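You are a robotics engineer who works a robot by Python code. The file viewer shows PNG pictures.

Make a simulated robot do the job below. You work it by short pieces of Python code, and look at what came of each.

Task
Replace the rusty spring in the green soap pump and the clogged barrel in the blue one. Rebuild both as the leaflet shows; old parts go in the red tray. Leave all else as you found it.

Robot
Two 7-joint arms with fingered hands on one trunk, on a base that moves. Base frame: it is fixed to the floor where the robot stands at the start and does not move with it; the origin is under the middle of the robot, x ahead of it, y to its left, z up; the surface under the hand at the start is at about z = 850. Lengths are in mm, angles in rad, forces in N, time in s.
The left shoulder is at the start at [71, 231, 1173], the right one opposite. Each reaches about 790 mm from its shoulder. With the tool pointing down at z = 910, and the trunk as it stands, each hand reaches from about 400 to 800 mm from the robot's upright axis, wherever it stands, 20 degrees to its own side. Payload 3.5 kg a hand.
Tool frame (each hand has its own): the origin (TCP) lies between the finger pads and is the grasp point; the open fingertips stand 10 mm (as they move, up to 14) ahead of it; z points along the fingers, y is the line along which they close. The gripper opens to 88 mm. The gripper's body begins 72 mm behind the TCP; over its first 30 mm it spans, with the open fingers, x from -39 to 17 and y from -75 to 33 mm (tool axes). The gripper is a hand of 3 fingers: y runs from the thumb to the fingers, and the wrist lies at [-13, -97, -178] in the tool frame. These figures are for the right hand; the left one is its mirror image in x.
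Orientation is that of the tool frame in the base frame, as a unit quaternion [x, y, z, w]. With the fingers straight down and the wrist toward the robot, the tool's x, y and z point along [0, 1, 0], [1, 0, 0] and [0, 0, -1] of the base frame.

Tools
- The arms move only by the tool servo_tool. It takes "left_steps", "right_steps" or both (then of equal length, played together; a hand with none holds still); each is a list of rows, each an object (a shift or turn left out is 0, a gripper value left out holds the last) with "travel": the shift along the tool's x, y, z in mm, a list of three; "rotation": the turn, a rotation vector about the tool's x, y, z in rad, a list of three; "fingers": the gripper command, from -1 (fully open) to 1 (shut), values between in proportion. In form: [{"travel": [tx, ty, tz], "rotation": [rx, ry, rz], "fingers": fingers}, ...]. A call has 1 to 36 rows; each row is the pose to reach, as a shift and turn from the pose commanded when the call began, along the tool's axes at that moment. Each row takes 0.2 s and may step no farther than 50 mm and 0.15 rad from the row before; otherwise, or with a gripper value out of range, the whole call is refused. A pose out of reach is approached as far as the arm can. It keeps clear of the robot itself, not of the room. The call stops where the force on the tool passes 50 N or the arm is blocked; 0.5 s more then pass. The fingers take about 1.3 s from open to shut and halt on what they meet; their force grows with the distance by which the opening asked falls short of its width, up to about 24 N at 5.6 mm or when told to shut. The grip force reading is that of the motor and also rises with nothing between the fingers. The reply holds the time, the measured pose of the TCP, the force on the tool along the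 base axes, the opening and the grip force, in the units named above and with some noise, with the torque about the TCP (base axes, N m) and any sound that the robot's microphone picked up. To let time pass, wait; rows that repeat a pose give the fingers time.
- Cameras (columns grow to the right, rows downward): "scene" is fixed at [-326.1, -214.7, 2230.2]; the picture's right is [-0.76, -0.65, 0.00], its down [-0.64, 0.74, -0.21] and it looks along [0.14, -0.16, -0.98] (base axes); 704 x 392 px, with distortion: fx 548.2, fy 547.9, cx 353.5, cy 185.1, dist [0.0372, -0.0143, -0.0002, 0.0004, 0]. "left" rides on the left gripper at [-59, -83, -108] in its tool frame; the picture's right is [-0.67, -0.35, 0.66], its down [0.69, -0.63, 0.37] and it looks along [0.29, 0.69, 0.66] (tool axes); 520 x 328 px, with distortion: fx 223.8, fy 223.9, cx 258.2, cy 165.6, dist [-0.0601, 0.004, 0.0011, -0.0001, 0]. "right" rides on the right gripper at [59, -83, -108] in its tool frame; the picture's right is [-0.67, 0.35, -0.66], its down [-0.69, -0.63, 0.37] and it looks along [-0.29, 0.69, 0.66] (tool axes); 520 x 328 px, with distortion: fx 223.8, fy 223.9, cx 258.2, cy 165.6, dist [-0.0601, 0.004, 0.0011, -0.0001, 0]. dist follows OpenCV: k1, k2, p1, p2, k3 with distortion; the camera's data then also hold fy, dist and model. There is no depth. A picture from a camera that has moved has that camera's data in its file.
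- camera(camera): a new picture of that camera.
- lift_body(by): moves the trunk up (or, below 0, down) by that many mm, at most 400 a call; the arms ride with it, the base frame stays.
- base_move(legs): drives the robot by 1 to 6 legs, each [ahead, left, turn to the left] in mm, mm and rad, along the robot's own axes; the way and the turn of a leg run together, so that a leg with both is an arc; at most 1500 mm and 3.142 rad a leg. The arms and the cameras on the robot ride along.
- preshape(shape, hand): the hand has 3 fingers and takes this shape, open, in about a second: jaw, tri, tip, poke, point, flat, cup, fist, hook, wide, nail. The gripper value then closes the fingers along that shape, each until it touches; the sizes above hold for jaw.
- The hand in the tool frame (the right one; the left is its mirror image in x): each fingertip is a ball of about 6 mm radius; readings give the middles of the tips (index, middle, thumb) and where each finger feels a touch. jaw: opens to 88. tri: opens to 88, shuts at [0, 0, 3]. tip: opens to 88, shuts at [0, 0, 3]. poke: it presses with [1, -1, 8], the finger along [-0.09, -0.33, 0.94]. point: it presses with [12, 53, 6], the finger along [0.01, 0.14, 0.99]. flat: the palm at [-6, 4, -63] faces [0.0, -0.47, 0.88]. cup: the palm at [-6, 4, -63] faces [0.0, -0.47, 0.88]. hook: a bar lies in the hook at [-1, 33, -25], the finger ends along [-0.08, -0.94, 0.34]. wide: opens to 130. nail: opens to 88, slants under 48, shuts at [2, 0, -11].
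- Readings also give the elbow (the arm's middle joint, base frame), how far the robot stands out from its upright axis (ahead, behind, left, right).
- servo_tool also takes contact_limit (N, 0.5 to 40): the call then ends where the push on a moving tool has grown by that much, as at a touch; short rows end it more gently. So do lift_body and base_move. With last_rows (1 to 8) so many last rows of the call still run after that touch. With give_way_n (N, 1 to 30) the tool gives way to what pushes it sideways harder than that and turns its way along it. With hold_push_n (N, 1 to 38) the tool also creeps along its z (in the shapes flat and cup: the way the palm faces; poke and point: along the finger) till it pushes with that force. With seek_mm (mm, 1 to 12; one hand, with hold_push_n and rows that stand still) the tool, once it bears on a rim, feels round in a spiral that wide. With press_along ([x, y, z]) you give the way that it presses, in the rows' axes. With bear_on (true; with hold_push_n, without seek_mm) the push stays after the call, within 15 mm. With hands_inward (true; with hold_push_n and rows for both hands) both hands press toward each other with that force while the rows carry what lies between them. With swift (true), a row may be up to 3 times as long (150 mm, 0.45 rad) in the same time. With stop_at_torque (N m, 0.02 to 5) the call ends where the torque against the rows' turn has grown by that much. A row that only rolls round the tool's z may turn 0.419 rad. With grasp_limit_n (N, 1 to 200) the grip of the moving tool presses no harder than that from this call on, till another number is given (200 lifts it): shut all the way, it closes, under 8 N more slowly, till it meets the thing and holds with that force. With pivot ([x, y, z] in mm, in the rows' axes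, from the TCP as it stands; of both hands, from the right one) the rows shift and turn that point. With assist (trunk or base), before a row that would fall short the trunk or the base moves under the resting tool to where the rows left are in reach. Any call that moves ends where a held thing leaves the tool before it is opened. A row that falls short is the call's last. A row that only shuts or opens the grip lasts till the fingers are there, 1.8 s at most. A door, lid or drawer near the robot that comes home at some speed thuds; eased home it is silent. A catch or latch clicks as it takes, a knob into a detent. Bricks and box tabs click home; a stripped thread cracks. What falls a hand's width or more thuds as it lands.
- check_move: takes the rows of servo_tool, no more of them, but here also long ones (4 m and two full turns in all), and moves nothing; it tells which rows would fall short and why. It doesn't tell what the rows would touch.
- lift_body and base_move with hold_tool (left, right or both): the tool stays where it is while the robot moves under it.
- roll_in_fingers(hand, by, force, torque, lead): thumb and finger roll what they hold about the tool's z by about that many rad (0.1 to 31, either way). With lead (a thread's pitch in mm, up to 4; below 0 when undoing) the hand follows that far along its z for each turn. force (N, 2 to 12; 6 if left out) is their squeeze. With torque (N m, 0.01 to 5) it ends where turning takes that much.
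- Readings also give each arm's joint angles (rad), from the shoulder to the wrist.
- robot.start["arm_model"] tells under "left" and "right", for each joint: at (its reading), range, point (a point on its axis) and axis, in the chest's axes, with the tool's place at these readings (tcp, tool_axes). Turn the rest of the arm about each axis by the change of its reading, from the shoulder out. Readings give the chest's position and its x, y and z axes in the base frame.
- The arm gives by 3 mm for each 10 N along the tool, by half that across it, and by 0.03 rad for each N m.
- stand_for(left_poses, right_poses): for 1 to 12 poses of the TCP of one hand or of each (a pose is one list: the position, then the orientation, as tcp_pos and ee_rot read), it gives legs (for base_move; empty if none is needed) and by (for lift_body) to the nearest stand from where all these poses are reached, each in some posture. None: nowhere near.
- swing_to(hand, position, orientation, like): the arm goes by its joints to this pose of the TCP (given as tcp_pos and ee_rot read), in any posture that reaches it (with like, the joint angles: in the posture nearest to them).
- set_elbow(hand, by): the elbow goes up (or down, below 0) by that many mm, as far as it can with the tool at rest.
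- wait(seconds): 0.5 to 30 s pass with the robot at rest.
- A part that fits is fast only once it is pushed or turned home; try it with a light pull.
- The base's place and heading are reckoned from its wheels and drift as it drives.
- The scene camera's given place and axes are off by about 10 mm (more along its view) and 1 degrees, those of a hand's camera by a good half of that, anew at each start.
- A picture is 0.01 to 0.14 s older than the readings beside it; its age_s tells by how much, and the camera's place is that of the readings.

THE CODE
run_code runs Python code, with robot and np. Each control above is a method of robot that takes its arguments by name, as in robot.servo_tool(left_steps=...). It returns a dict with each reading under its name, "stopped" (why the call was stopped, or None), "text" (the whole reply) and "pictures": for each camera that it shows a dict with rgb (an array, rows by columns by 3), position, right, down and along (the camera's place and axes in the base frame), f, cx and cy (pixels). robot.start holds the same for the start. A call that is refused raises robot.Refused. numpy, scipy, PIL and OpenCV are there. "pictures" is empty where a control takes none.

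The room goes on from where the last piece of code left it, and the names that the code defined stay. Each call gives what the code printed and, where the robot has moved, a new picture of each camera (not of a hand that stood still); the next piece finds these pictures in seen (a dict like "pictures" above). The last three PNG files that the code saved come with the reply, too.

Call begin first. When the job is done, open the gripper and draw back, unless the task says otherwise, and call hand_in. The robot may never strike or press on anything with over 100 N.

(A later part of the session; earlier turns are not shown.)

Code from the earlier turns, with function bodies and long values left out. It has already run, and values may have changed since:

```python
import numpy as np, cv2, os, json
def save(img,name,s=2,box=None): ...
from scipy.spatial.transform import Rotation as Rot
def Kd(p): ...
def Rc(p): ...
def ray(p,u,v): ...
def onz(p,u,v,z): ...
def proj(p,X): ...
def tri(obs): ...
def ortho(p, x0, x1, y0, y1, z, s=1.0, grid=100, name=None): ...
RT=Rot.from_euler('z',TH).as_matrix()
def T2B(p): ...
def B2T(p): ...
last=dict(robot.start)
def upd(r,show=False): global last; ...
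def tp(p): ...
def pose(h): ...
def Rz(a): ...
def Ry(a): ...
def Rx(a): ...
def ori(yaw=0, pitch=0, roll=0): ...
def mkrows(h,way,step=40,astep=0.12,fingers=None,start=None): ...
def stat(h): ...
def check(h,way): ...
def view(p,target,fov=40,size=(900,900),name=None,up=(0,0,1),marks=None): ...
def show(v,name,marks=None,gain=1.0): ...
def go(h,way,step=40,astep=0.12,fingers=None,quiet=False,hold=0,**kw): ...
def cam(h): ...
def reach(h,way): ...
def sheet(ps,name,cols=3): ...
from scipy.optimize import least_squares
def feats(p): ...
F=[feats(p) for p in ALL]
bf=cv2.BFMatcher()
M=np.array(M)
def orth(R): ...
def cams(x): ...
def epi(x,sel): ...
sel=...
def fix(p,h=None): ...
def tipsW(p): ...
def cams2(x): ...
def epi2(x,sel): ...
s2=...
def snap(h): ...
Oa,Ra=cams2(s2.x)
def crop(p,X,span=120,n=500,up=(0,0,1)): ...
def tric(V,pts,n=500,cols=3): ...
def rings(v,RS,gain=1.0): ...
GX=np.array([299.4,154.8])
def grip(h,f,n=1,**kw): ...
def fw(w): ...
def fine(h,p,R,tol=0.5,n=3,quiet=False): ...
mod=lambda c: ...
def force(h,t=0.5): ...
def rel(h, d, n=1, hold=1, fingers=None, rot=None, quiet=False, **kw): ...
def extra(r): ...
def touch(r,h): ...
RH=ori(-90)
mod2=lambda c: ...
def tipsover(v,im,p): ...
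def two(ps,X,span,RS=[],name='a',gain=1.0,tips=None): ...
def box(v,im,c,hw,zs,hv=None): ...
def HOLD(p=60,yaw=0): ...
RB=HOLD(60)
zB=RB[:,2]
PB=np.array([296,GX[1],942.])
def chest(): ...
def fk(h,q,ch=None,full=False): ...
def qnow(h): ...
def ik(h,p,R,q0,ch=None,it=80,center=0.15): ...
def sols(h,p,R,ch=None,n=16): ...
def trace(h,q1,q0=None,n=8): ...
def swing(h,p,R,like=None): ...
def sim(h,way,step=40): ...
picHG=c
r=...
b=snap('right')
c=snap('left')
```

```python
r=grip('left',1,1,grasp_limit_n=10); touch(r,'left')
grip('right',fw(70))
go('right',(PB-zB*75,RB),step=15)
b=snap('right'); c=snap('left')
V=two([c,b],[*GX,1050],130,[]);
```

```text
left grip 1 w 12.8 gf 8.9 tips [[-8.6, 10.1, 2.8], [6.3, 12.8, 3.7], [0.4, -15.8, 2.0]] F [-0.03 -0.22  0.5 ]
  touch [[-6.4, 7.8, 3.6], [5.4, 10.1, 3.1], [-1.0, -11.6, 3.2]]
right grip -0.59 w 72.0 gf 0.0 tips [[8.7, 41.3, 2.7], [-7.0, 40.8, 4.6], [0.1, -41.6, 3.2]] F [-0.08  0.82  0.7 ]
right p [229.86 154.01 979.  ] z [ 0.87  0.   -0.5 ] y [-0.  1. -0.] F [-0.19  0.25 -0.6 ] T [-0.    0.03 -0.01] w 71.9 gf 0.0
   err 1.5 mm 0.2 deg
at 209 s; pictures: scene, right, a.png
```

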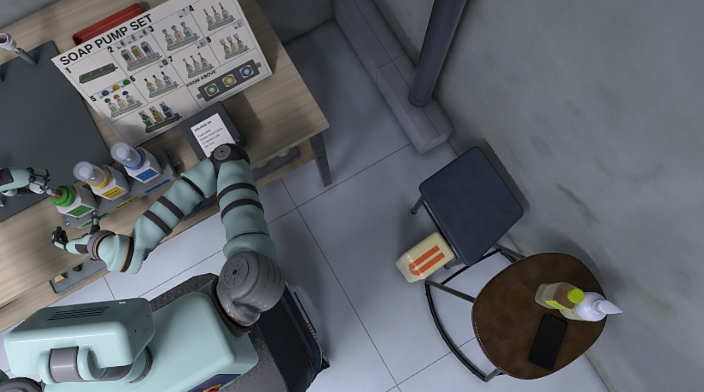

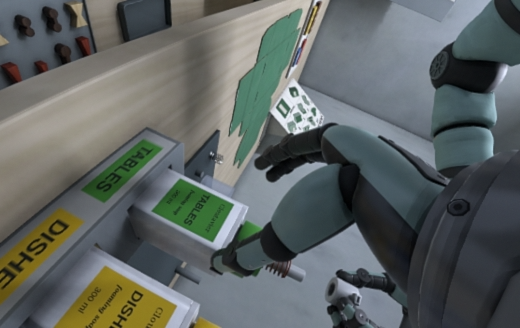

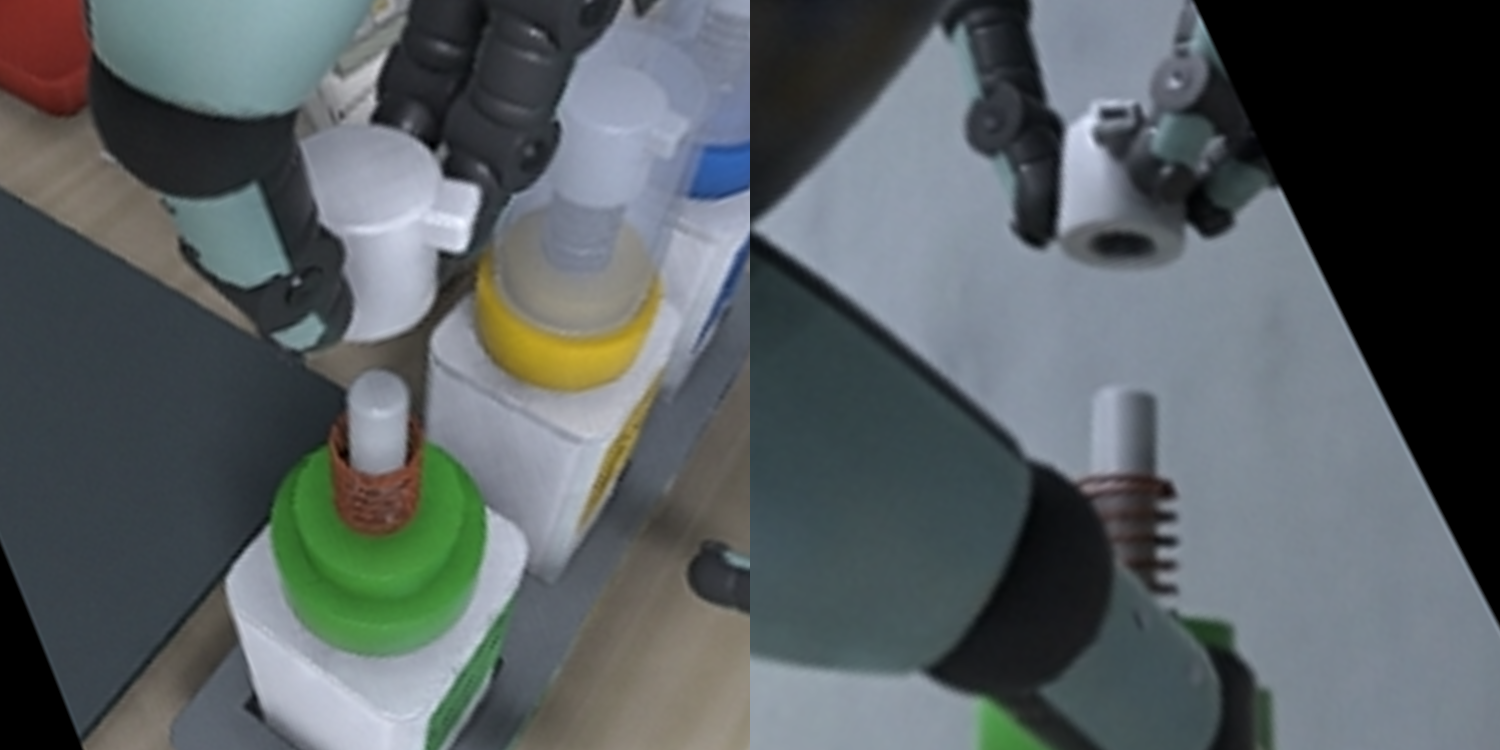

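```python
HD_G=np.array([465,185.])
w=[([*GX,1110],RH),([420,200,1110],RH),([*HD_G,1050],RH),([*HD_G,890],RH)]
if reach('left',w+[([*HD_G,865],RH)]):
    go('left',w,step=30,quiet=True)
    fine('left',np.array([*HD_G,882]),RH,tol=1.5)
    rel('left',[0,0,-18],n=18,hold=0,contact_limit=2)
    print(force('left')); a=snap('left')
    two([a],[*HD_G,870],90,[(pose('left')[0],858,11.5)]);
```

```text
left hand would fall short: row 6 (row 6: the arm is stretched; short by 23.0 mm and 0.0 rad; the last pose is in reach with the trunk moved by -100.0 mm; with assist the robot looks for a place from which the rows are in reach)
left fingertips at the last pose, as now bent (base frame): [[487.0, 11.0, 862.0], [502.0, 3.0, 861.0], [504.0, 33.0, 863.0]]
at 209 s; pictures: scene
```

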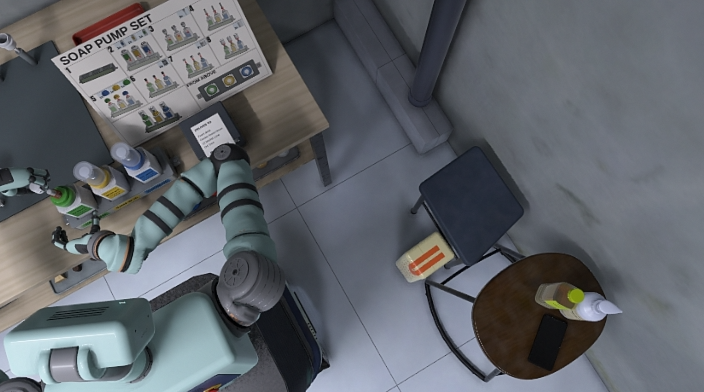

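```python
HD_G=np.array([475,205.]); RM=ori(-50)
w=[([*GX,1110],RH),([420,220,1110],RM),([*HD_G,1050],RM),([*HD_G,890],RM)]
if reach('left',w+[([*HD_G,865],RM)]):
    go('left',w,step=30,quiet=True)
    fine('left',np.array([*HD_G,882]),RM,tol=1.5)
    rel('left',[0,0,-18],n=18,hold=0,contact_limit=2)
    print(force('left')); a=snap('left')
    two([a],[*HD_G,870],90,[(pose('left')[0],858,11.5)]);
```

```text
left p [471.56 204.39 886.7 ] z [ 0.  0. -1.] y [ 0.64 -0.77 -0.  ] F [-0.38  0.18 -0.2 ] T [-0.04 -0.01  0.  ] w 12.8 gf 9.9
   err 4.8 mm 0.3 deg
left p [475.45 204.81 883.3 ] z [ 0.   -0.01 -1.  ] y [ 0.64 -0.77  0.01] F [-1.09 -0.81  0.4 ] T [-0.    0.01 -0.01] w 12.8 gf 9.7
STOPPED: stopped in row 15 (left hand): the force on the tool changed by as much as was asked; the commanded pose now lies on the row's line, as far along as the tool got
left p [476.09 204.19 870.7 ] z [ 0.   -0.01 -1.  ] y [ 0.64 -0.77  0.01] F [-0.61  0.21  0.9 ] T [-0.05 -0.01  0.  ] w 13.3 gf 10.3
[-0.18 -0.2   0.63]
at 219 s; pictures: scene, left, a.png
```

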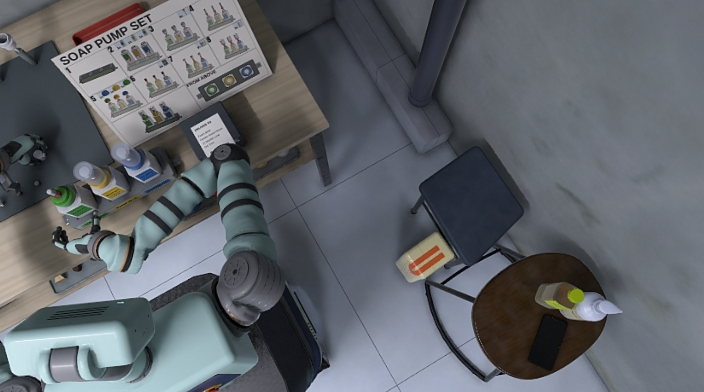

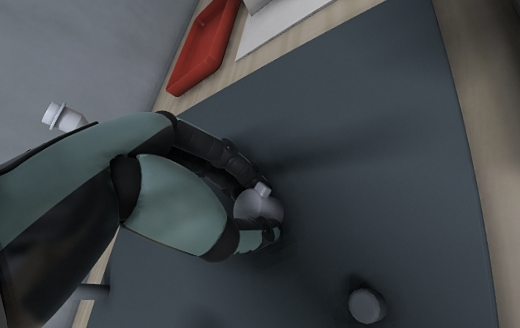

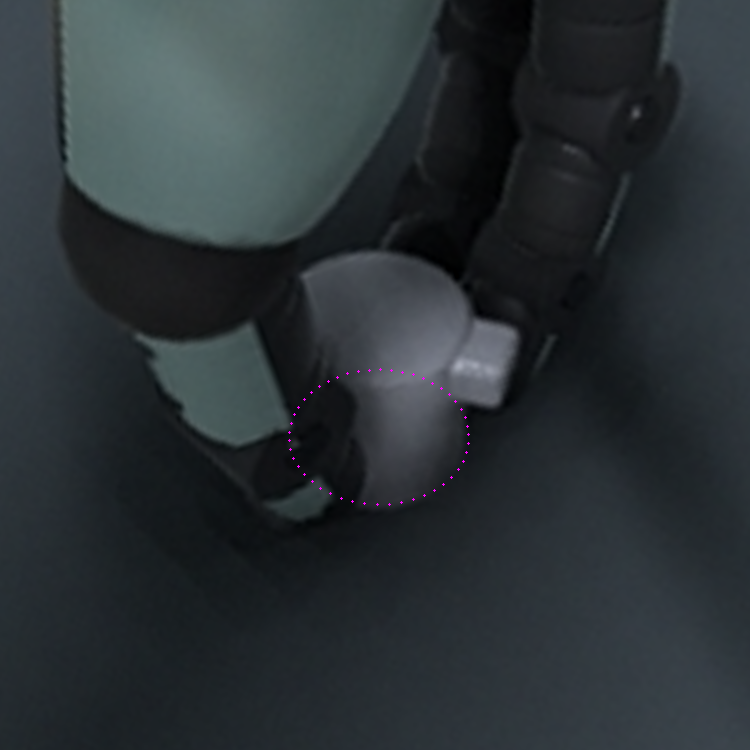

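```python
HDG_P=pose('left')[0].copy()
grip('left',fw(30)); grip('left',fw(44))
rel('left',[0,0,40],n=4,quiet=True); a=snap('left'); picHDG=a
RS_=ori(-70)
w=[([*HD_G,1090],RM),([*GX,1100],RS_),([*GX,1065],RS_)]
if reach('left',w+[([*GX,1020],RS_)]):
    go('left',w,step=35,quiet=True,fingers=fw(38)); fine('left',np.array([*GX,1055]),RS_,tol=1)
    rel('left',[0,0,-32],n=8,contact_limit=3,quiet=True); fine('left',np.array([*GX,1023]),RS_,tol=0.8)
c=snap('left'); b=snap('right')
mod3=lambda c:[(c,1047,5.5),(c,1031,8.7),(c,1006,8.7),(c,1006,18),(c,980,23.5)]
two([c,b],[*GX,1025],100,mod3(GX)); two([a],[*HD_G,870],90,[(HDG_P,858,11.5),(HDG_P,879,11.5)],'b');
```

```text
left grip 0.32 w 27.6 gf 0.0 tips [[-7.0, 19.5, 3.2], [7.7, 21.1, 4.5], [-0.3, -21.8, 3.5]] F [-0.09 -0.35 -0.6 ]
left grip 0.0 w 42.0 gf 0.0 tips [[-6.2, 27.2, 2.6], [6.7, 28.3, 4.1], [0.2, -29.1, 3.2]] F [ 0.17 -0.47 -0.4 ]
left p [ 299.37  156.14 1062.  ] z [-0.  0. -1.] y [ 0.34 -0.94 -0.  ] F [-0.02 -0.54 -0.1 ] T [-0.01 -0.   -0.02] w 37.3 gf 0.0
   err 3.3 mm 0.2 deg
left p [ 299.72  154.57 1056.6 ] z [-0. -0. -1.] y [ 0.35 -0.94 -0.  ] F [-0.42  0.59  0.6 ] T [-0.02  0.02 -0.01] w 37.3 gf 0.0
left p [ 297.53  154.75 1022.3 ] z [-0.  0. -1.] y [ 0.35 -0.94 -0.  ] F [-0.19  0.25 -0.6 ] T [-0.01 -0.03  0.01] w 37.3 gf 0.0
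at 232 s; pictures: scene, left, a.png, b.png
```

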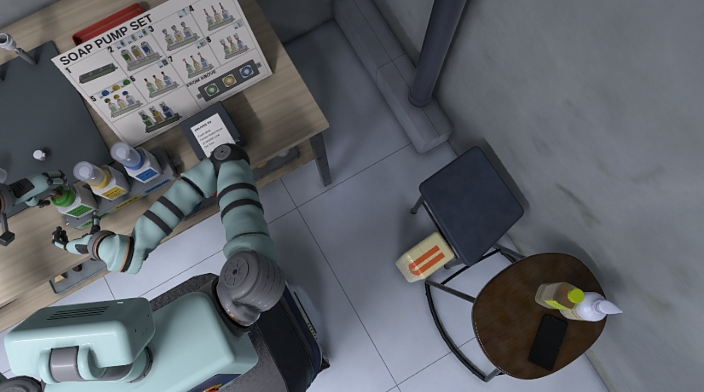

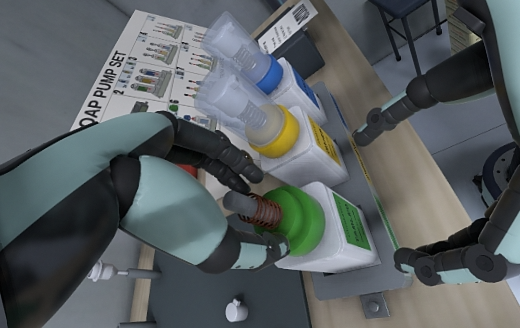

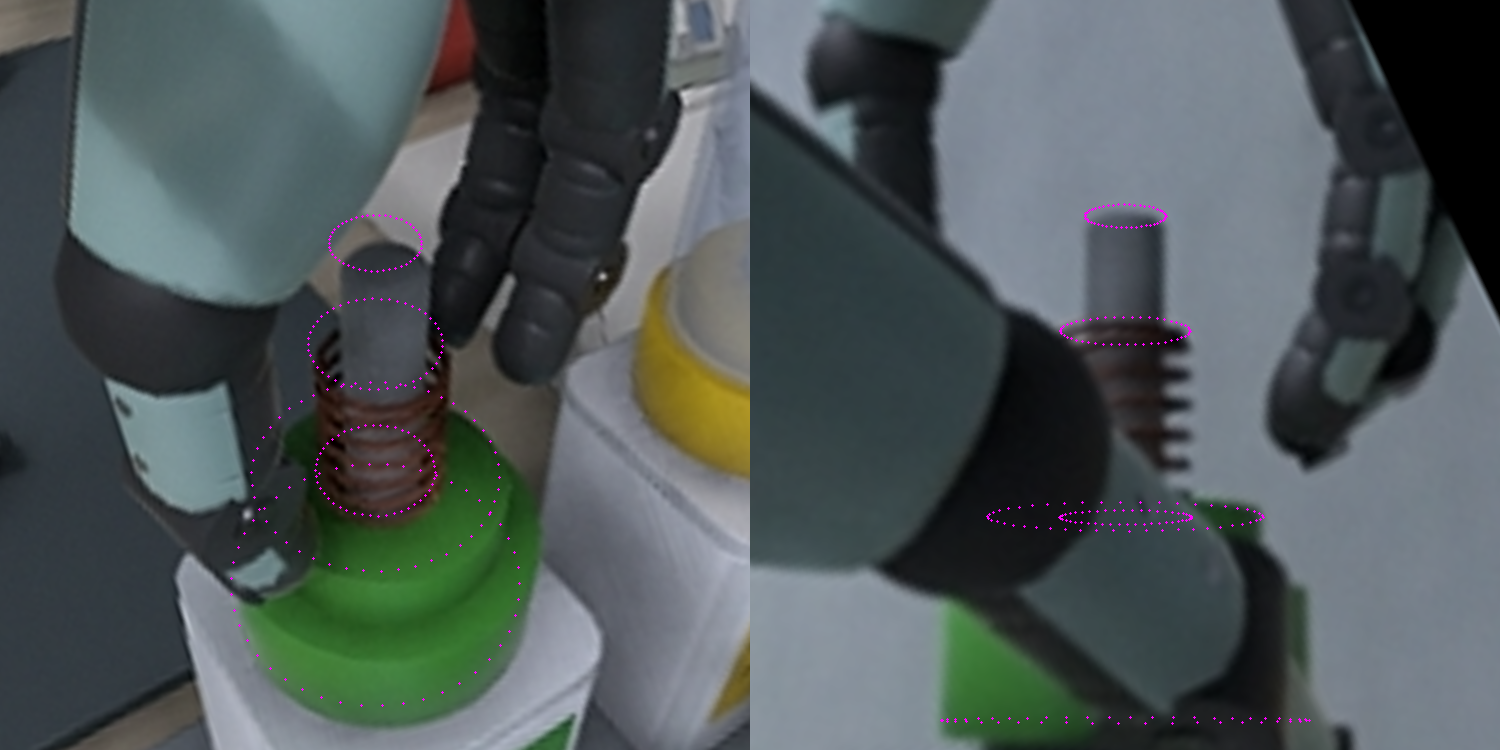

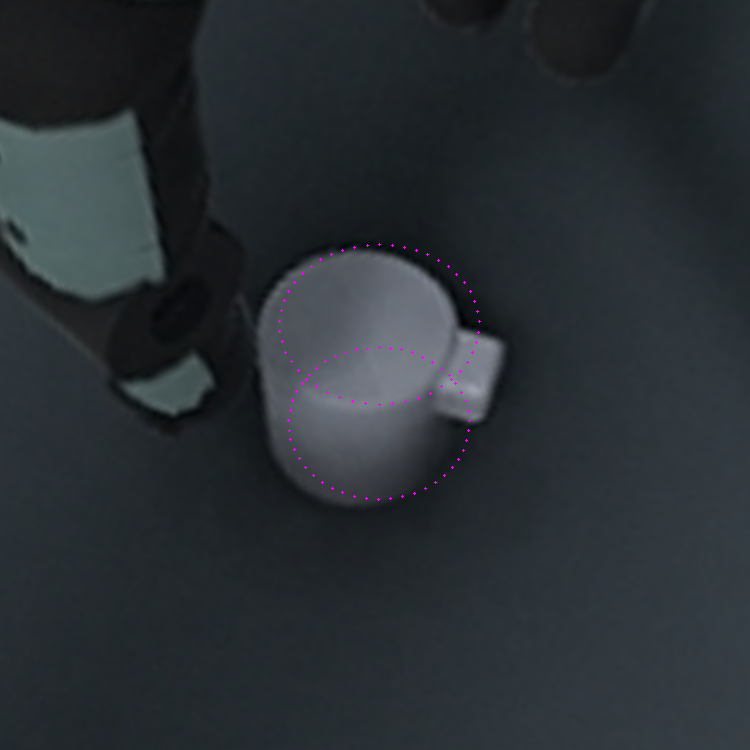

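```python
r=grip('left',1,2,grasp_limit_n=6); touch(r,'left'); print(force('left'))
for i in range(4):
    r=rel('left',[0,0,13],n=4,quiet=True); f=force('left'); print(pose('left')[0],f,last['left_grip_width'],r.get('left_touch'))
c=snap('left'); b=snap('right')
two([c,b],[*GX,1050],130,[]);
```

```text
left grip 1 w 10.8 gf 4.7 tips [[-7.0, 10.5, 4.1], [7.3, 10.9, 3.9], [-0.8, -13.4, 2.5]] F [ 0.56  0.52 -0.4 ]
  touch [[-5.0, 6.4, 4.5], [4.4, 7.4, 3.8], [-0.7, -8.8, 3.1]]
[0.03 0.39 0.09]
[ 297.74  153.87 1034.8 ] [ 0.08 -0.37  0.02] 11.2 [[-4.4, 6.8, 3.0], [4.4, 8.5, 3.8], [-2.0, -9.2, 2.6]]
[ 298.19  153.49 1047.3 ] [ 0.31 -0.22  0.13] 11.2 [[-5.4, 6.7, 2.7], [4.9, 8.3, 3.7], [-0.9, -9.4, 3.8]]
[ 298.04  154.5  1062.3 ] [ 0.09  0.12 -0.04] 11.1 [[-5.4, 7.5, 2.6], [5.1, 8.4, 4.3], [-0.6, -8.7, 3.3]]
[ 296.95  154.01 1075.3 ] [-0.26 -0.21 -0.06] 11.1 [[-4.7, 6.8, 2.8], [5.2, 8.1, 4.3], [-0.8, -8.7, 3.0]]
at 242 s; pictures: scene, left, a.png
```

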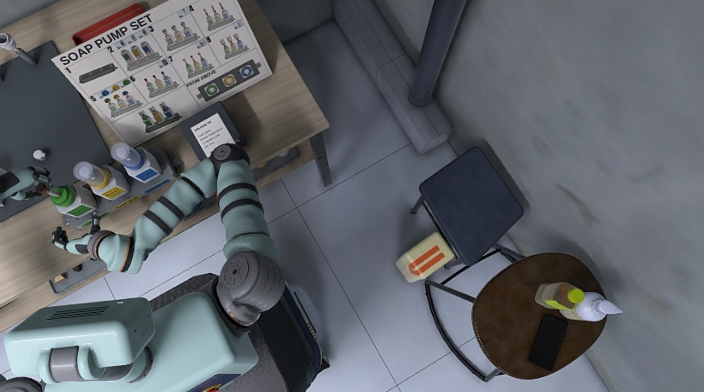

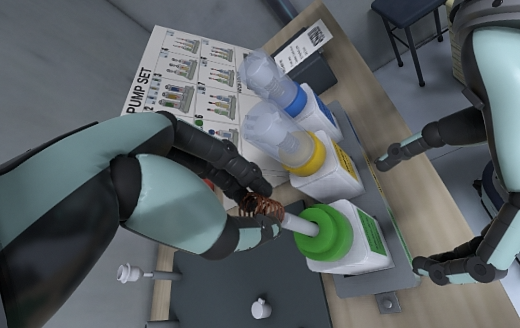

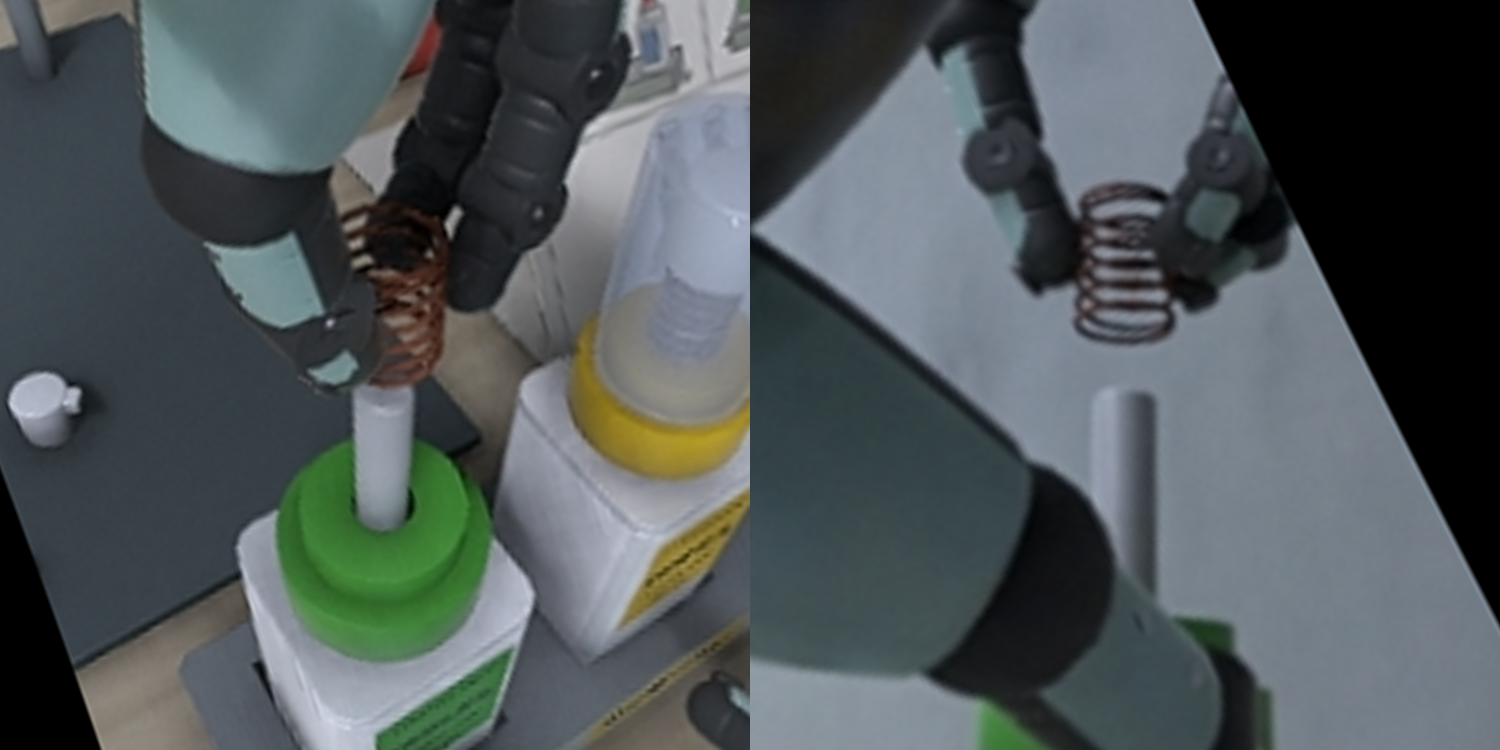

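```python
go('left',([310,200,1130],RS_),quiet=True)
w=[([210,120,1020],HOLD(35,-5)),([210,20,1070],HOLD(10,-15)),([210,-100,1130],HOLD(5,-25)),([190,-230,1200],HOLD(5,-40))]
if reach('right',w): go('right',w,step=35)
def P7(p,R): return [float(x) for x in np.r_[T2B(p),Rot.from_matrix(RT@R).as_quat()]]
for nm,ps in dict(tray90=[P7([675,-35,885],ori(-90))],tray_p30=[P7([675,-35,885],ori(-60,25))],barrel=[P7([725,122,990],ori(-15)),P7([725,122,1080],ori(-15))]).items():
    r=robot.stand_for(left_poses=ps); print(nm,{k:v for k,v in r.items() if k in('legs','by')},r['text'])
print(last['stands out'],qnow('right'))
view(c,[60,80,500],90,(1000,900),'a');
```

```text
left p [ 313.07  199.97 1128.3 ] z [-0.01 -0.   -1.  ] y [ 0.34 -0.94 -0.  ] F [-0.86  0.33 -0.2 ] T [ 0.02 -0.    0.01] w 9.4 gf 5.0
   err 3.5 mm 0.4 deg
right p [ 191.43 -230.02 1199.5 ] z [ 0.07 -0.05 -1.  ] y [0.64 0.77 0.  ] F [ 0.07  1.3  -0.3 ] T [-0.02 -0.03  0.  ] w 71.9 gf 0.1
   err 1.5 mm 0.1 deg
tray90 {'legs': [[225.0, -150.0, 0.0], [0.0, 0.0, -0.524]], 'by': 0.0} legs: [[225.0, -150.0, 0.0], [0.0, 0.0, -0.524]]
by: 0.0
tray_p30 {'legs': [[225.0, -75.0, 0.0]], 'by': -100.0} legs: [[225.0, -75.0, 0.0]]
by: -100.0
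barrel {'legs': [[225.0, -75.0, 0.0], [0.0, 0.0, -0.262]], 'by': 0.0} legs: [[225.0, -75.0, 0.0], [0.0, 0.0, -0.262]]
by: 0.0
[528.0, 265.0, 497.0, 597.0] [ 0.58  1.79  0.27  2.    2.65 -1.7   0.36]
at 248 s; pictures: scene, right, left, a.png
```

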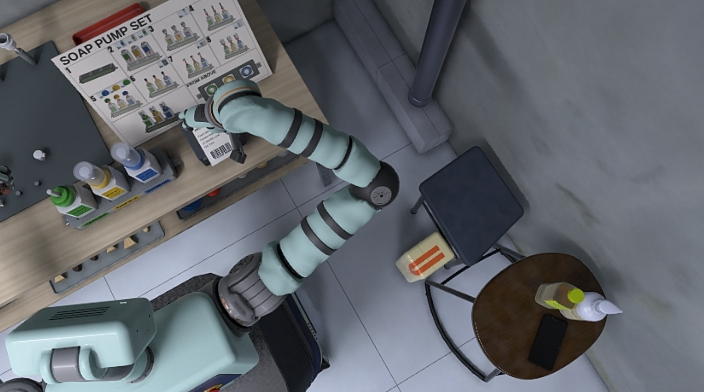

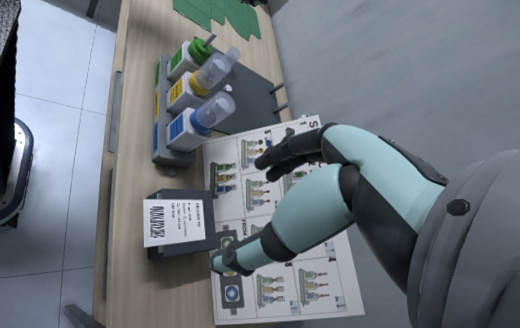

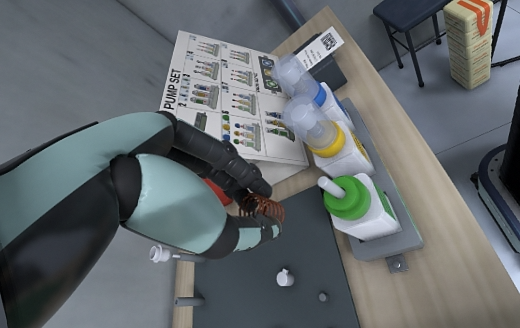

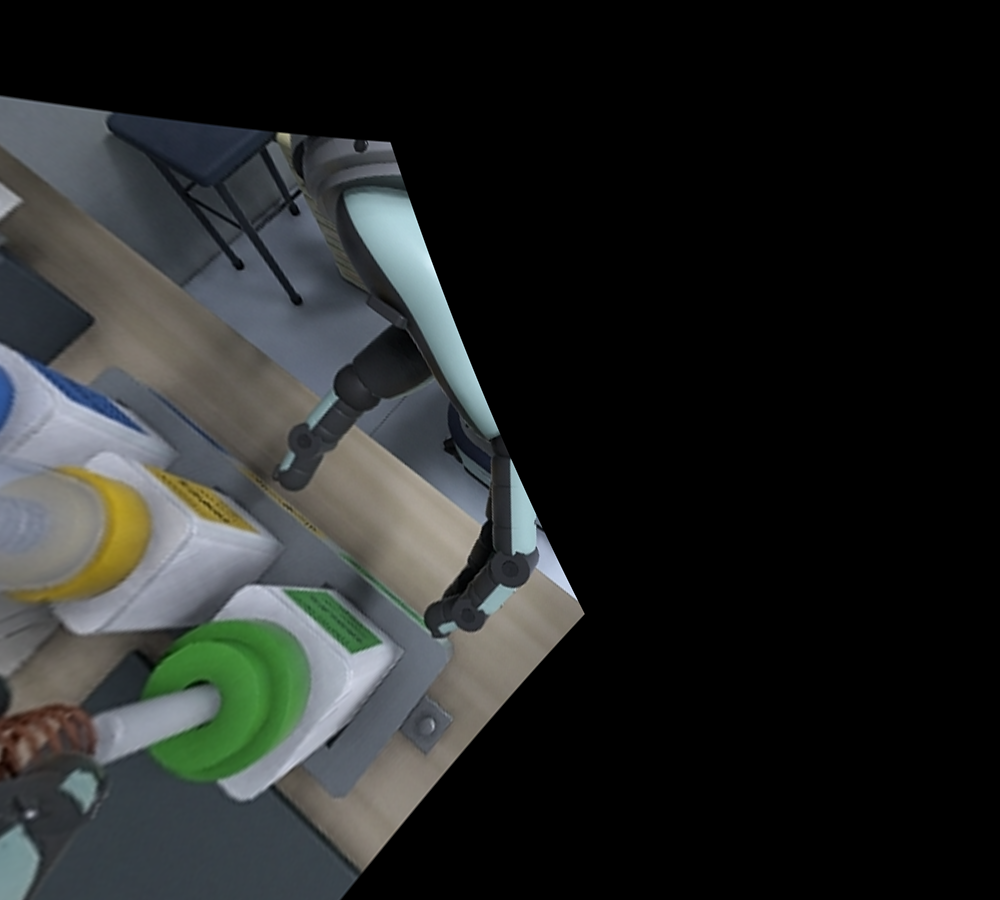

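```python
b=snap('right'); print(b['position'])
save(b,'a',3,(0,0,260,328))
save(picHG,'b',3,(260,0,520,328))
S=tp(seen['scene']); save(S,'c',3,(0,100,400,392))
```

```text
[  81.61 -252.84 1309.37]
at 248 s; pictures: scene, a.png, b.png, c.png
```

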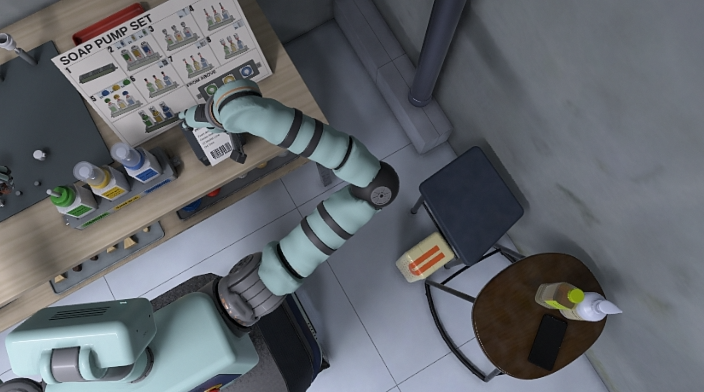

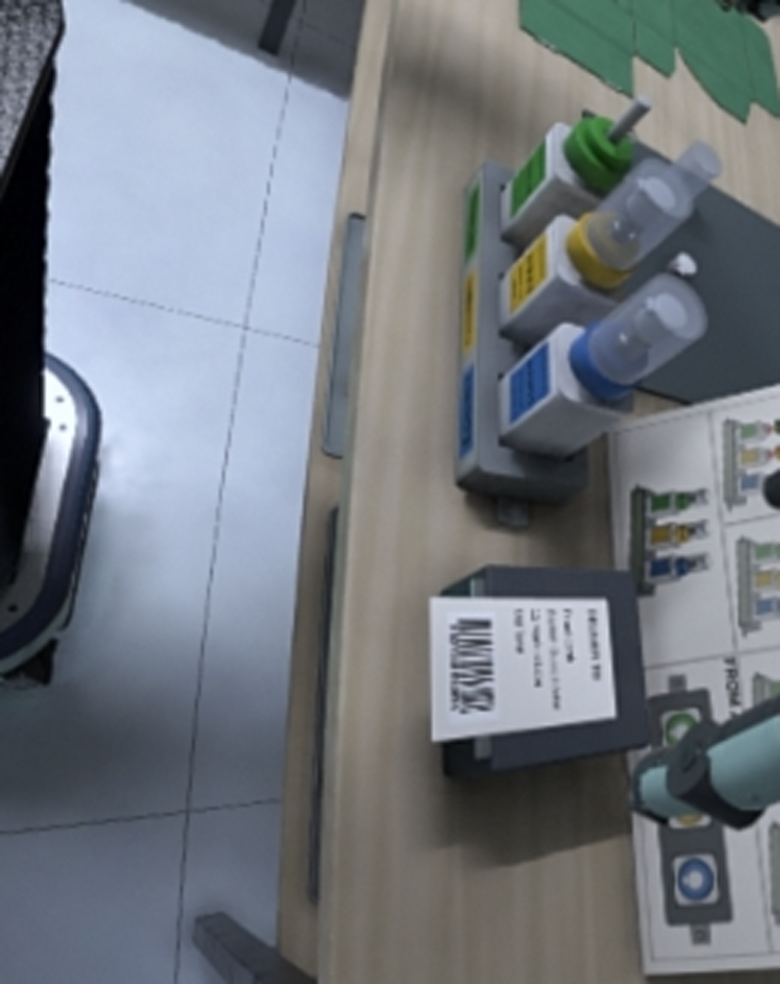

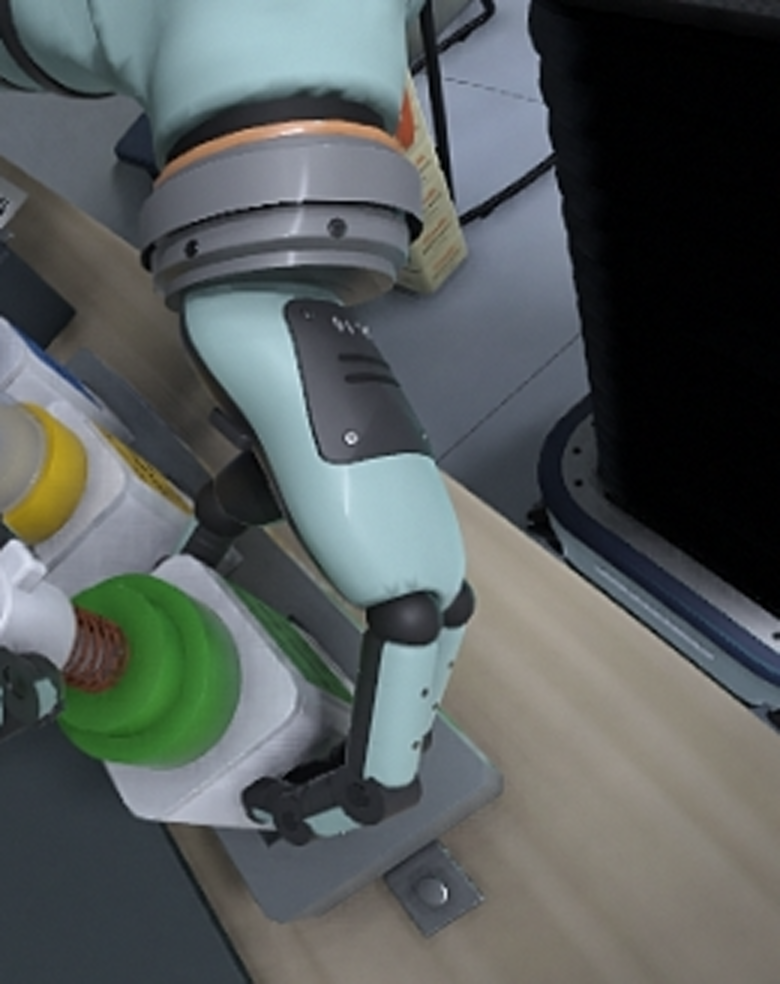

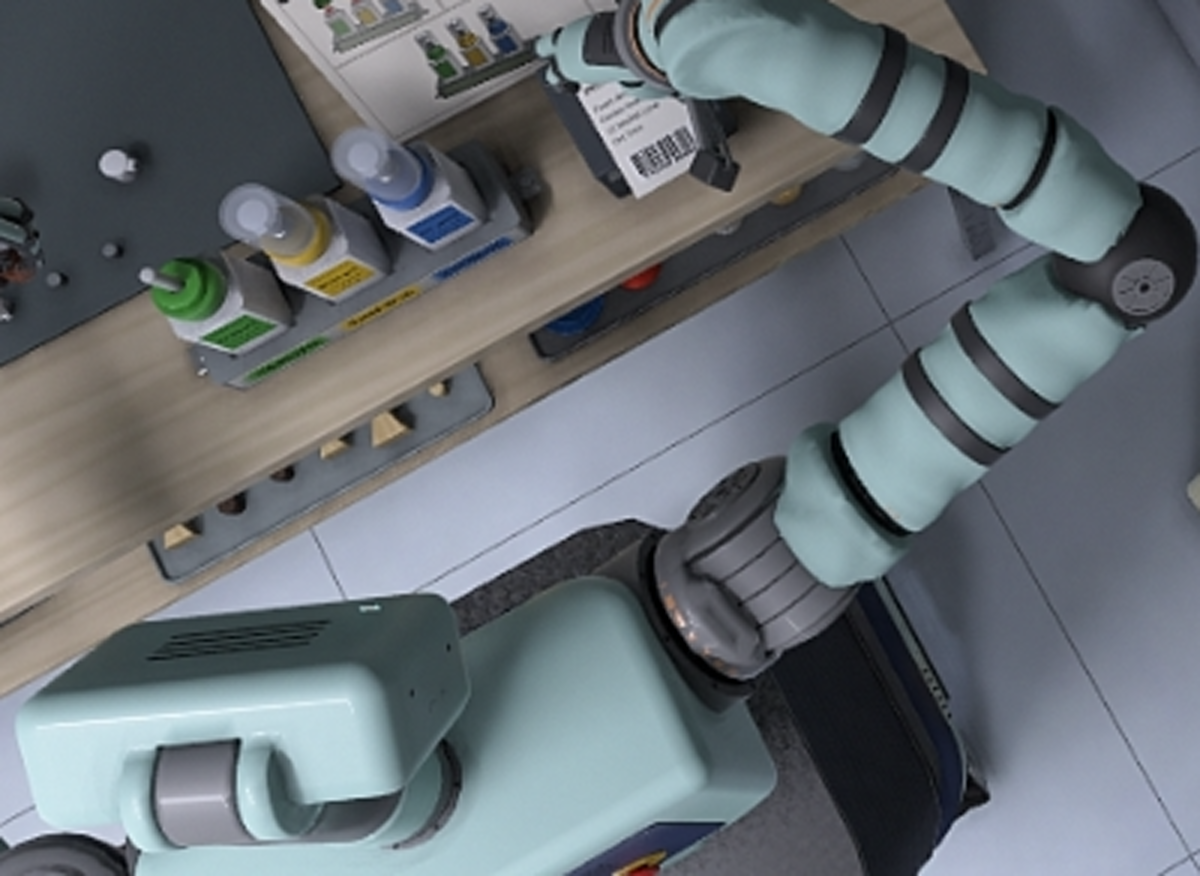

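```python
for nm,(u,v) in dict(table=(350,500),shelf=(305,500),base=(100,430),coltop=(63,15),colbot=(48,420)).items():
    print(nm,[onz(b,u/3,v/3,z)[[0,2]].round().tolist() for z in(150,400,600,700,850)])
for nm,(u,v) in dict(table=(520,345),shelf=(560,385),coltop=(560,545)).items():
    print('S',nm,[onz(S,u/3,100+v/3,z)[[0,2]].round().tolist() for z in(150,400,600,700,850)])
for nm,(u,v) in dict(coltop=(535,5),colbot=(598,480),base=(545,500)).items():
    print('L',nm,[onz(picHG,260+u/3,v/3,z).round().tolist() for z in(150,200,600,700,850)])
print(B2T([*last['robot x, y, heading'][:2],0]))
```

```text
table [[363.0, 150.0], [302.0, 400.0], [254.0, 600.0], [229.0, 700.0], [193.0, 850.0]]
shelf [[299.0, 150.0], [252.0, 400.0], [215.0, 600.0], [196.0, 700.0], [168.0, 850.0]]
base [[45.0, 150.0], [53.0, 400.0], [59.0, 600.0], [62.0, 700.0], [67.0, 850.0]]
coltop [[-127.0, 150.0], [-82.0, 400.0], [-46.0, 600.0], [-28.0, 700.0], [-1.0, 850.0]]
colbot [[-10.0, 150.0], [10.0, 400.0], [26.0, 600.0], [34.0, 700.0], [45.0, 850.0]]
S table [[391.0, 150.0], [316.0, 400.0], [256.0, 600.0], [225.0, 700.0], [180.0, 850.0]]
S shelf [[320.0, 150.0], [253.0, 400.0], [200.0, 600.0], [173.0, 700.0], [133.0, 850.0]]
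S coltop [[139.0, 150.0], [94.0, 400.0], [58.0, 600.0], [40.0, 700.0], [13.0, 850.0]]
L coltop [[-646.0, -702.0, 150.0], [-602.0, -655.0, 200.0], [-244.0, -278.0, 600.0], [-154.0, -184.0, 700.0], [-20.0, -42.0, 850.0]]
L colbot [[-42.0, -65.0, 150.0], [-27.0, -50.0, 200.0], [87.0, 71.0, 600.0], [116.0, 101.0, 700.0], [159.0, 146.0, 850.0]]
L base [[14.0, -86.0, 150.0], [26.0, -70.0, 200.0], [118.0, 59.0, 600.0], [141.0, 91.0, 700.0], [175.0, 140.0, 850.0]]
[-180.19   79.47    0.  ]
at 248 s; pictures: none, as the robot has not moved
```

```python
go('left',([380,330,1200],ori(-45)),quiet=True)
print(chest())
r=upd(robot.lift_body(by=-100),True); print(chest()); stat('left'); stat('right')
```

```text
(array([-166.27,   77.64, 1148.2 ]), array([[ 0.99, -0.  ,  0.14],
       [ 0.  ,  1.  ,  0.  ],
       [-0.14,  0.  ,  0.99]]))
time: 251.2
left_tcp_pos: [467.4, 185.4, 1101.9]
left_ee_rot: [0.975, 0.221, 0.003, 0.001]
left_ft_force: [0.1, 0.6, -0.3]
left_ft_torque: [0.02, -0.02, 0.0]
left_grip_width: 9.0
left_gripper_force: 4.6
left_shape: tri
left_fingertips: [[-7.4, 9.9, 4.0], [7.4, 10.5, 3.6], [-0.7, -14.6, 2.9]]
left_touch: [[-5.1, 6.6, 4.1], [5.0, 8.2, 3.7], [-0.6, -9.7, 2.2]]
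left_joint angles: [1.772, 1.391, -0.763, 1.576, 2.417, -1.798, 0.501]
left_elbow: [292.8, 474.5, 1119.1]
right_tcp_pos: [100.1, -280.4, 1101.9]
right_ee_rot: [0.498, 0.866, -0.019, 0.041]
right_ft_force: [-0.3, -0.1, 0.1]
right_ft_torque: [-0.04, -0.02, 0.0]
right_grip_width: 71.9
right_gripper_force: 0.0
right_shape: tri
right_fingertips: [[8.7, 41.3, 2.7], [-7.0, 40.8, 4.6], [-0.3, -40.1, 3.4]]
right_joint angles: [0.401, 1.714, 0.805, 2.058, 2.777, -1.944, 0.595]
right_elbow: [-181.7, -420.0, 1086.7]
trunk travel left (down, up): [-126.0, 329.0]
robot x, y, heading: [-143.0, 135.3, -0.341]
stands out: [600.0, 265.0, 534.0, 597.0]
chest position: [-88.1, 115.2, 1038.5]
chest axes: [[0.9031, -0.3204, -0.2858], [0.3344, 0.9424, 0.0004], [0.2693, -0.0959, 0.9583]]
(array([-121.63,   78.98, 1038.5 ]), array([[ 0.96, -0.  ,  0.29],
       [ 0.  ,  1.  , -0.  ],
       [-0.29,  0.  ,  0.96]]))
left p [ 378.15  331.42 1101.9 ] z [ 0.01  0.   -1.  ] y [ 0.71 -0.71  0.  ] F [-0.11  0.6  -0.3 ] T [ 0.03 -0.01  0.  ] w 9.0 gf 4.6
right p [ 188.34 -230.59 1101.9 ] z [ 0.07 -0.05 -1.  ] y [0.65 0.76 0.01] F [-0.25 -0.19  0.1 ] T [-0.03 -0.03  0.  ] w 71.9 gf 0.0
at 251 s; pictures: scene, right, left
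```

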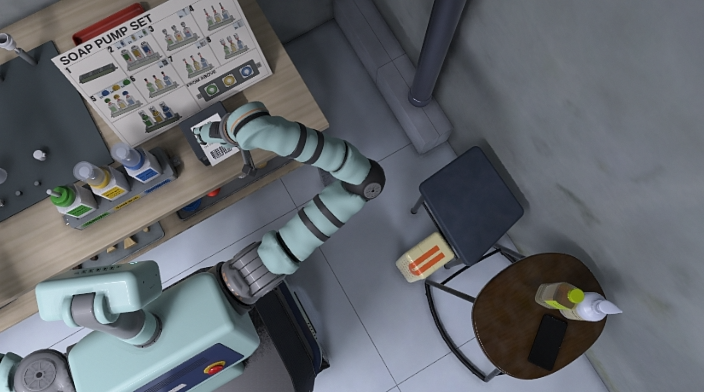

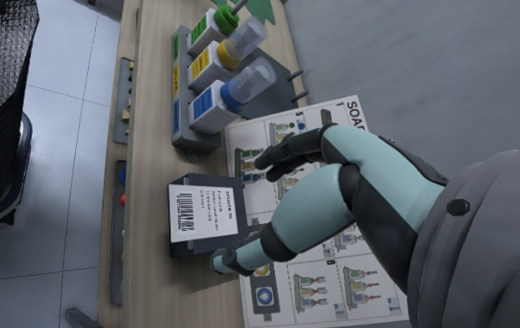

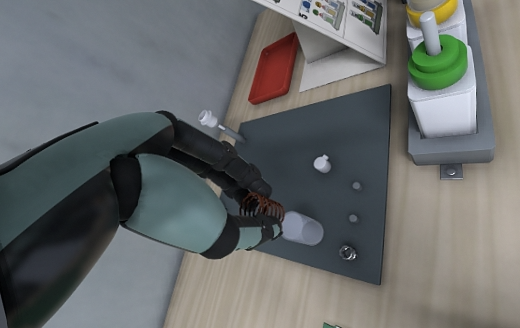

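```python
c0,C0=chest()
def test(h,p,R,sh,q0=None,yaw=0):
    base=np.array([-180,79.5,0]); ch=(base+np.array([*sh,0])+Rz(yaw)@(c0-base),Rz(yaw)@C0)
    q,e,m,pts=ik(h,np.array(p,float),R,qnow(h) if q0 is None else q0,ch)
    print(np.round(p),sh,yaw,q,'e%.1f m%.2f'%(e,m),'sh',pts[1].round(),'elb',pts[3].round(),'wr',pts[5].round()); return q
for sh in[(160,0),(160,-70)]:
  for yaw in(0,-10):
    test('left',[670,-40,885],ori(-60,30),sh,yaw=yaw)
    test('left',[670,-40,885],ori(-60,15),sh,yaw=yaw)
    test('left',[725,122,990],ori(-20),sh,yaw=yaw)
    test('left',[725,122,1070],ori(-20),sh,yaw=yaw)
```

```text
[670 -40 885] (160, 0) 0 [ 1.56  0.41 -0.95  1.05  1.66 -0.62 -0.17] e0.0 m0.81 sh [  98.  315. 1041.] elb [392. 319. 970.] wr [595. 116. 991.]
[670 -40 885] (160, 0) 0 [ 1.71  0.31 -0.97  0.83  1.74 -0.95 -0.06] e0.0 m0.71 sh [  99.  314. 1044.] elb [ 397.  277. 1006.] wr [ 611.   87. 1032.]
[725 122 990] (160, 0) 0 [ 1.93  0.47 -0.94  0.7   1.62 -1.48  0.71] e0.0 m0.66 sh [  99.  313. 1048.] elb [ 399.  304. 1088.] wr [ 638.  167. 1168.]
[ 725  122 1070] (160, 0) 0 [ 2.17  0.29 -0.68  0.19  1.5  -1.56  0.46] e2.6 m0.16 sh [  98.  312. 1052.] elb [ 374.  238. 1152.] wr [ 636.  168. 1247.]
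[670 -40 885] (160, 0) -10 [ 1.38  0.68 -0.84  1.36  1.43 -0.67  0.11] e0.0 m1.08 sh [ 136.  292. 1038.] elb [422. 342. 951.] wr [595. 116. 991.]
[670 -40 885] (160, 0) -10 [ 1.53  0.62 -0.87  1.21  1.58 -1.01  0.2 ] e0.0 m1.02 sh [ 137.  291. 1040.] elb [434. 308. 983.] wr [ 611.   87. 1032.]
[725 122 990] (160, 0) -10 [ 1.77  0.83 -0.92  1.11  1.65 -1.59  0.93] e0.0 m1.07 sh [ 138.  290. 1045.] elb [ 434.  346. 1074.] wr [ 638.  167. 1168.]
[ 725  122 1070] (160, 0) -10 [ 1.94  0.77 -0.86  0.91  1.73 -1.75  0.88] e0.0 m0.88 sh [ 138.  289. 1048.] elb [ 431.  317. 1117.] wr [ 638.  167. 1248.]
[670 -40 885] (160, -70) 0 [ 1.43  0.54 -0.81  1.21  1.69 -0.74 -0.21] e0.0 m0.95 sh [  97.  246. 1039.] elb [381. 303. 948.] wr [595. 116. 991.]
[670 -40 885] (160, -70) 0 [ 1.58  0.48 -0.86  1.05  1.72 -1.04 -0.04] e0.0 m0.88 sh [  98.  245. 1041.] elb [395. 271. 986.] wr [ 611.   87. 1032.]
[725 122 990] (160, -70) 0 [ 1.84  0.64 -0.88  0.86  1.65 -1.53  0.67] e0.0 m0.82 sh [  99.  244. 1046.] elb [ 396.  292. 1077.] wr [ 638.  167. 1168.]
[ 725  122 1070] (160, -70) 0 [ 2.03  0.55 -0.81  0.57  1.69 -1.66  0.58] e0.0 m0.53 sh [  99.  243. 1050.] elb [ 391.  251. 1129.] wr [ 638.  167. 1248.]
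[670 -40 885] (160, -70) -10 [ 1.25  0.81 -0.7   1.47  1.57 -0.74 -0.02] e0.0 m1.04 sh [ 135.  223. 1036.] elb [403. 324. 937.] wr [595. 116. 991.]
[670 -40 885] (160, -70) -10 [ 1.41  0.77 -0.77  1.36  1.65 -1.07  0.15] e0.0 m1.16 sh [ 137.  222. 1038.] elb [422. 295. 971.] wr [ 611.   87. 1032.]
[725 122 990] (160, -70) -10 [ 1.69  0.99 -0.86  1.19  1.71 -1.59  0.84] e0.0 m1.15 sh [ 138.  220. 1043.] elb [ 420.  326. 1068.] wr [ 638.  167. 1168.]
[ 725  122 1070] (160, -70) -10 [ 1.86  0.93 -0.82  1.01  1.79 -1.77  0.82] e0.0 m0.97 sh [ 138.  219. 1047.] elb [ 423.  298. 1109.] wr [ 638.  167. 1248.]
at 251 s; pictures: none, as the robot has not moved
```

```python
# feature map from the adjusted calibration pictures
good=sel[abs(epi2(s2.x,sel))<0.35]
par={}
def find(a):
    while par.setdefault(a,a)!=a: par[a]=par[par[a]]; a=par[a]
    return a
for i,a_,j,b_ in M[good]: par[find((i,a_))]=find((j,b_))
tr={}
for k in list(par): tr.setdefault(find(k),[]).append(k)
MAPX=[];MAPD=[];MAPI=[]
for obs in tr.values():
    if len(obs)<3 or len({o[0] for o in obs})<len(obs): continue
    A=np.zeros((3,3));bb=np.zeros(3);D=[]
    for i,k in obs:
        d=Ra[i]@F[i][1][k]; Mx=np.eye(3)-np.outer(d,d); A+=Mx; bb+=Mx@Oa[i]; D.append(d)
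    if np.linalg.eigvalsh(A)[0]<0.05: continue
    X=np.linalg.solve(A,bb)
    if max(np.linalg.norm(np.cross(d,(X-Oa[i])/np.linalg.norm(X-Oa[i]))) for d,(i,k) in zip(D,obs))*224>0.6: continue
    for i,k in obs: MAPD.append(F[i][2][k]); MAPI.append(len(MAPX))
    MAPX.append(X)
MAPX=np.array(MAPX);MAPD=np.array(MAPD);MAPI=np.array(MAPI); print(len(MAPX),len(MAPD))
def match(p):
    uv,n,d=feats(p); out=[]
    for ms in bf.knnMatch(d,MAPD,k=8):
        o=[m for m in ms if MAPI[m.trainIdx]!=MAPI[ms[0].trainIdx]]
        if not o or ms[0].distance<0.8*o[0].distance: out.append((ms[0].queryIdx,MAPI[ms[0].trainIdx]))
    out=np.array(out).reshape(-1,2); return n[out[:,0]],MAPX[out[:,1]]
def locate(p,prior=(10,2),verbose=True):
    # returns picture with corrected pose; and the shift of the TCP that this means
    n,X=match(p); o=np.array(p['position']); R=Rc(p)
    def res(z,k):
        d=(X[k]-o-z[:3]); d/=np.linalg.norm(d,axis=1)[:,None]
        return ((Rot.from_rotvec(z[3:]/100).apply(n[k]@R.T)-d)*224)
    z=np.zeros(6); k=np.arange(len(n))
    for thr in(15,4,1.5,0.8):
        k=np.where(np.linalg.norm(res(z,np.arange(len(n))),axis=1)<thr)[0]
        if len(k)<8: print('locate: few',len(k)); return p,None
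        z=least_squares(lambda z:np.r_[res(z,k).ravel(),z[:3]*0.3/prior[0],z[3:]*0.3/prior[1]],z,loss='soft_l1',f_scale=0.3).x
    q=dict(p); dR=Rot.from_rotvec(z[3:]/100).as_matrix(); q['position']=o+z[:3]; q['right'],q['down'],q['along']=(dR@R).T
    t=p['tool'][0]; t2=q['position']+dR@(t-o); q['tool']=(t2,dR@p['tool'][1])
    if verbose: print('locate',p['h'],len(k),'rms %.2f'%np.sqrt(np.mean(res(z,k)**2)*3),'dcam',z[:3],'drot(deg)',z[3:]*0.573,'dTCP',t2-t)
    return q,t2-t
locate(snap('right')); locate(snap('left'))
r=upd(robot.base_move(legs=[[150,-30,0]])); extra(r); print(last['robot x, y, heading'])
b=snap('right'); c=snap('left'); locate(b); locate(c); stat('left')
```

```text
831 4108
locate right 58 rms 0.38 dcam [0.31 0.56 0.76] drot(deg) [-0.04  0.05 -0.01] dTCP [0.21 0.46 0.65]
locate left 24 rms 0.40 dcam [-6.72  3.31  2.31] drot(deg) [-0.06 -0.37  0.46] dTCP [-5.97  4.    2.96]
[-6.6, 56.1, -0.335]
locate right 178 rms 0.32 dcam [-3.53 -1.51 -0.72] drot(deg) [-0.01  0.15 -0.1 ] dTCP [-3.79 -1.72 -1.02]
locate: few 1
left p [ 532.28  303.38 1098.9 ] z [ 0.01  0.   -1.  ] y [ 0.71 -0.7   0.  ] F [-1.06  0.58 -0.2 ] T [-0.01 -0.03  0.  ] w 8.6 gf 4.4
at 255 s; pictures: scene, right, left
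```

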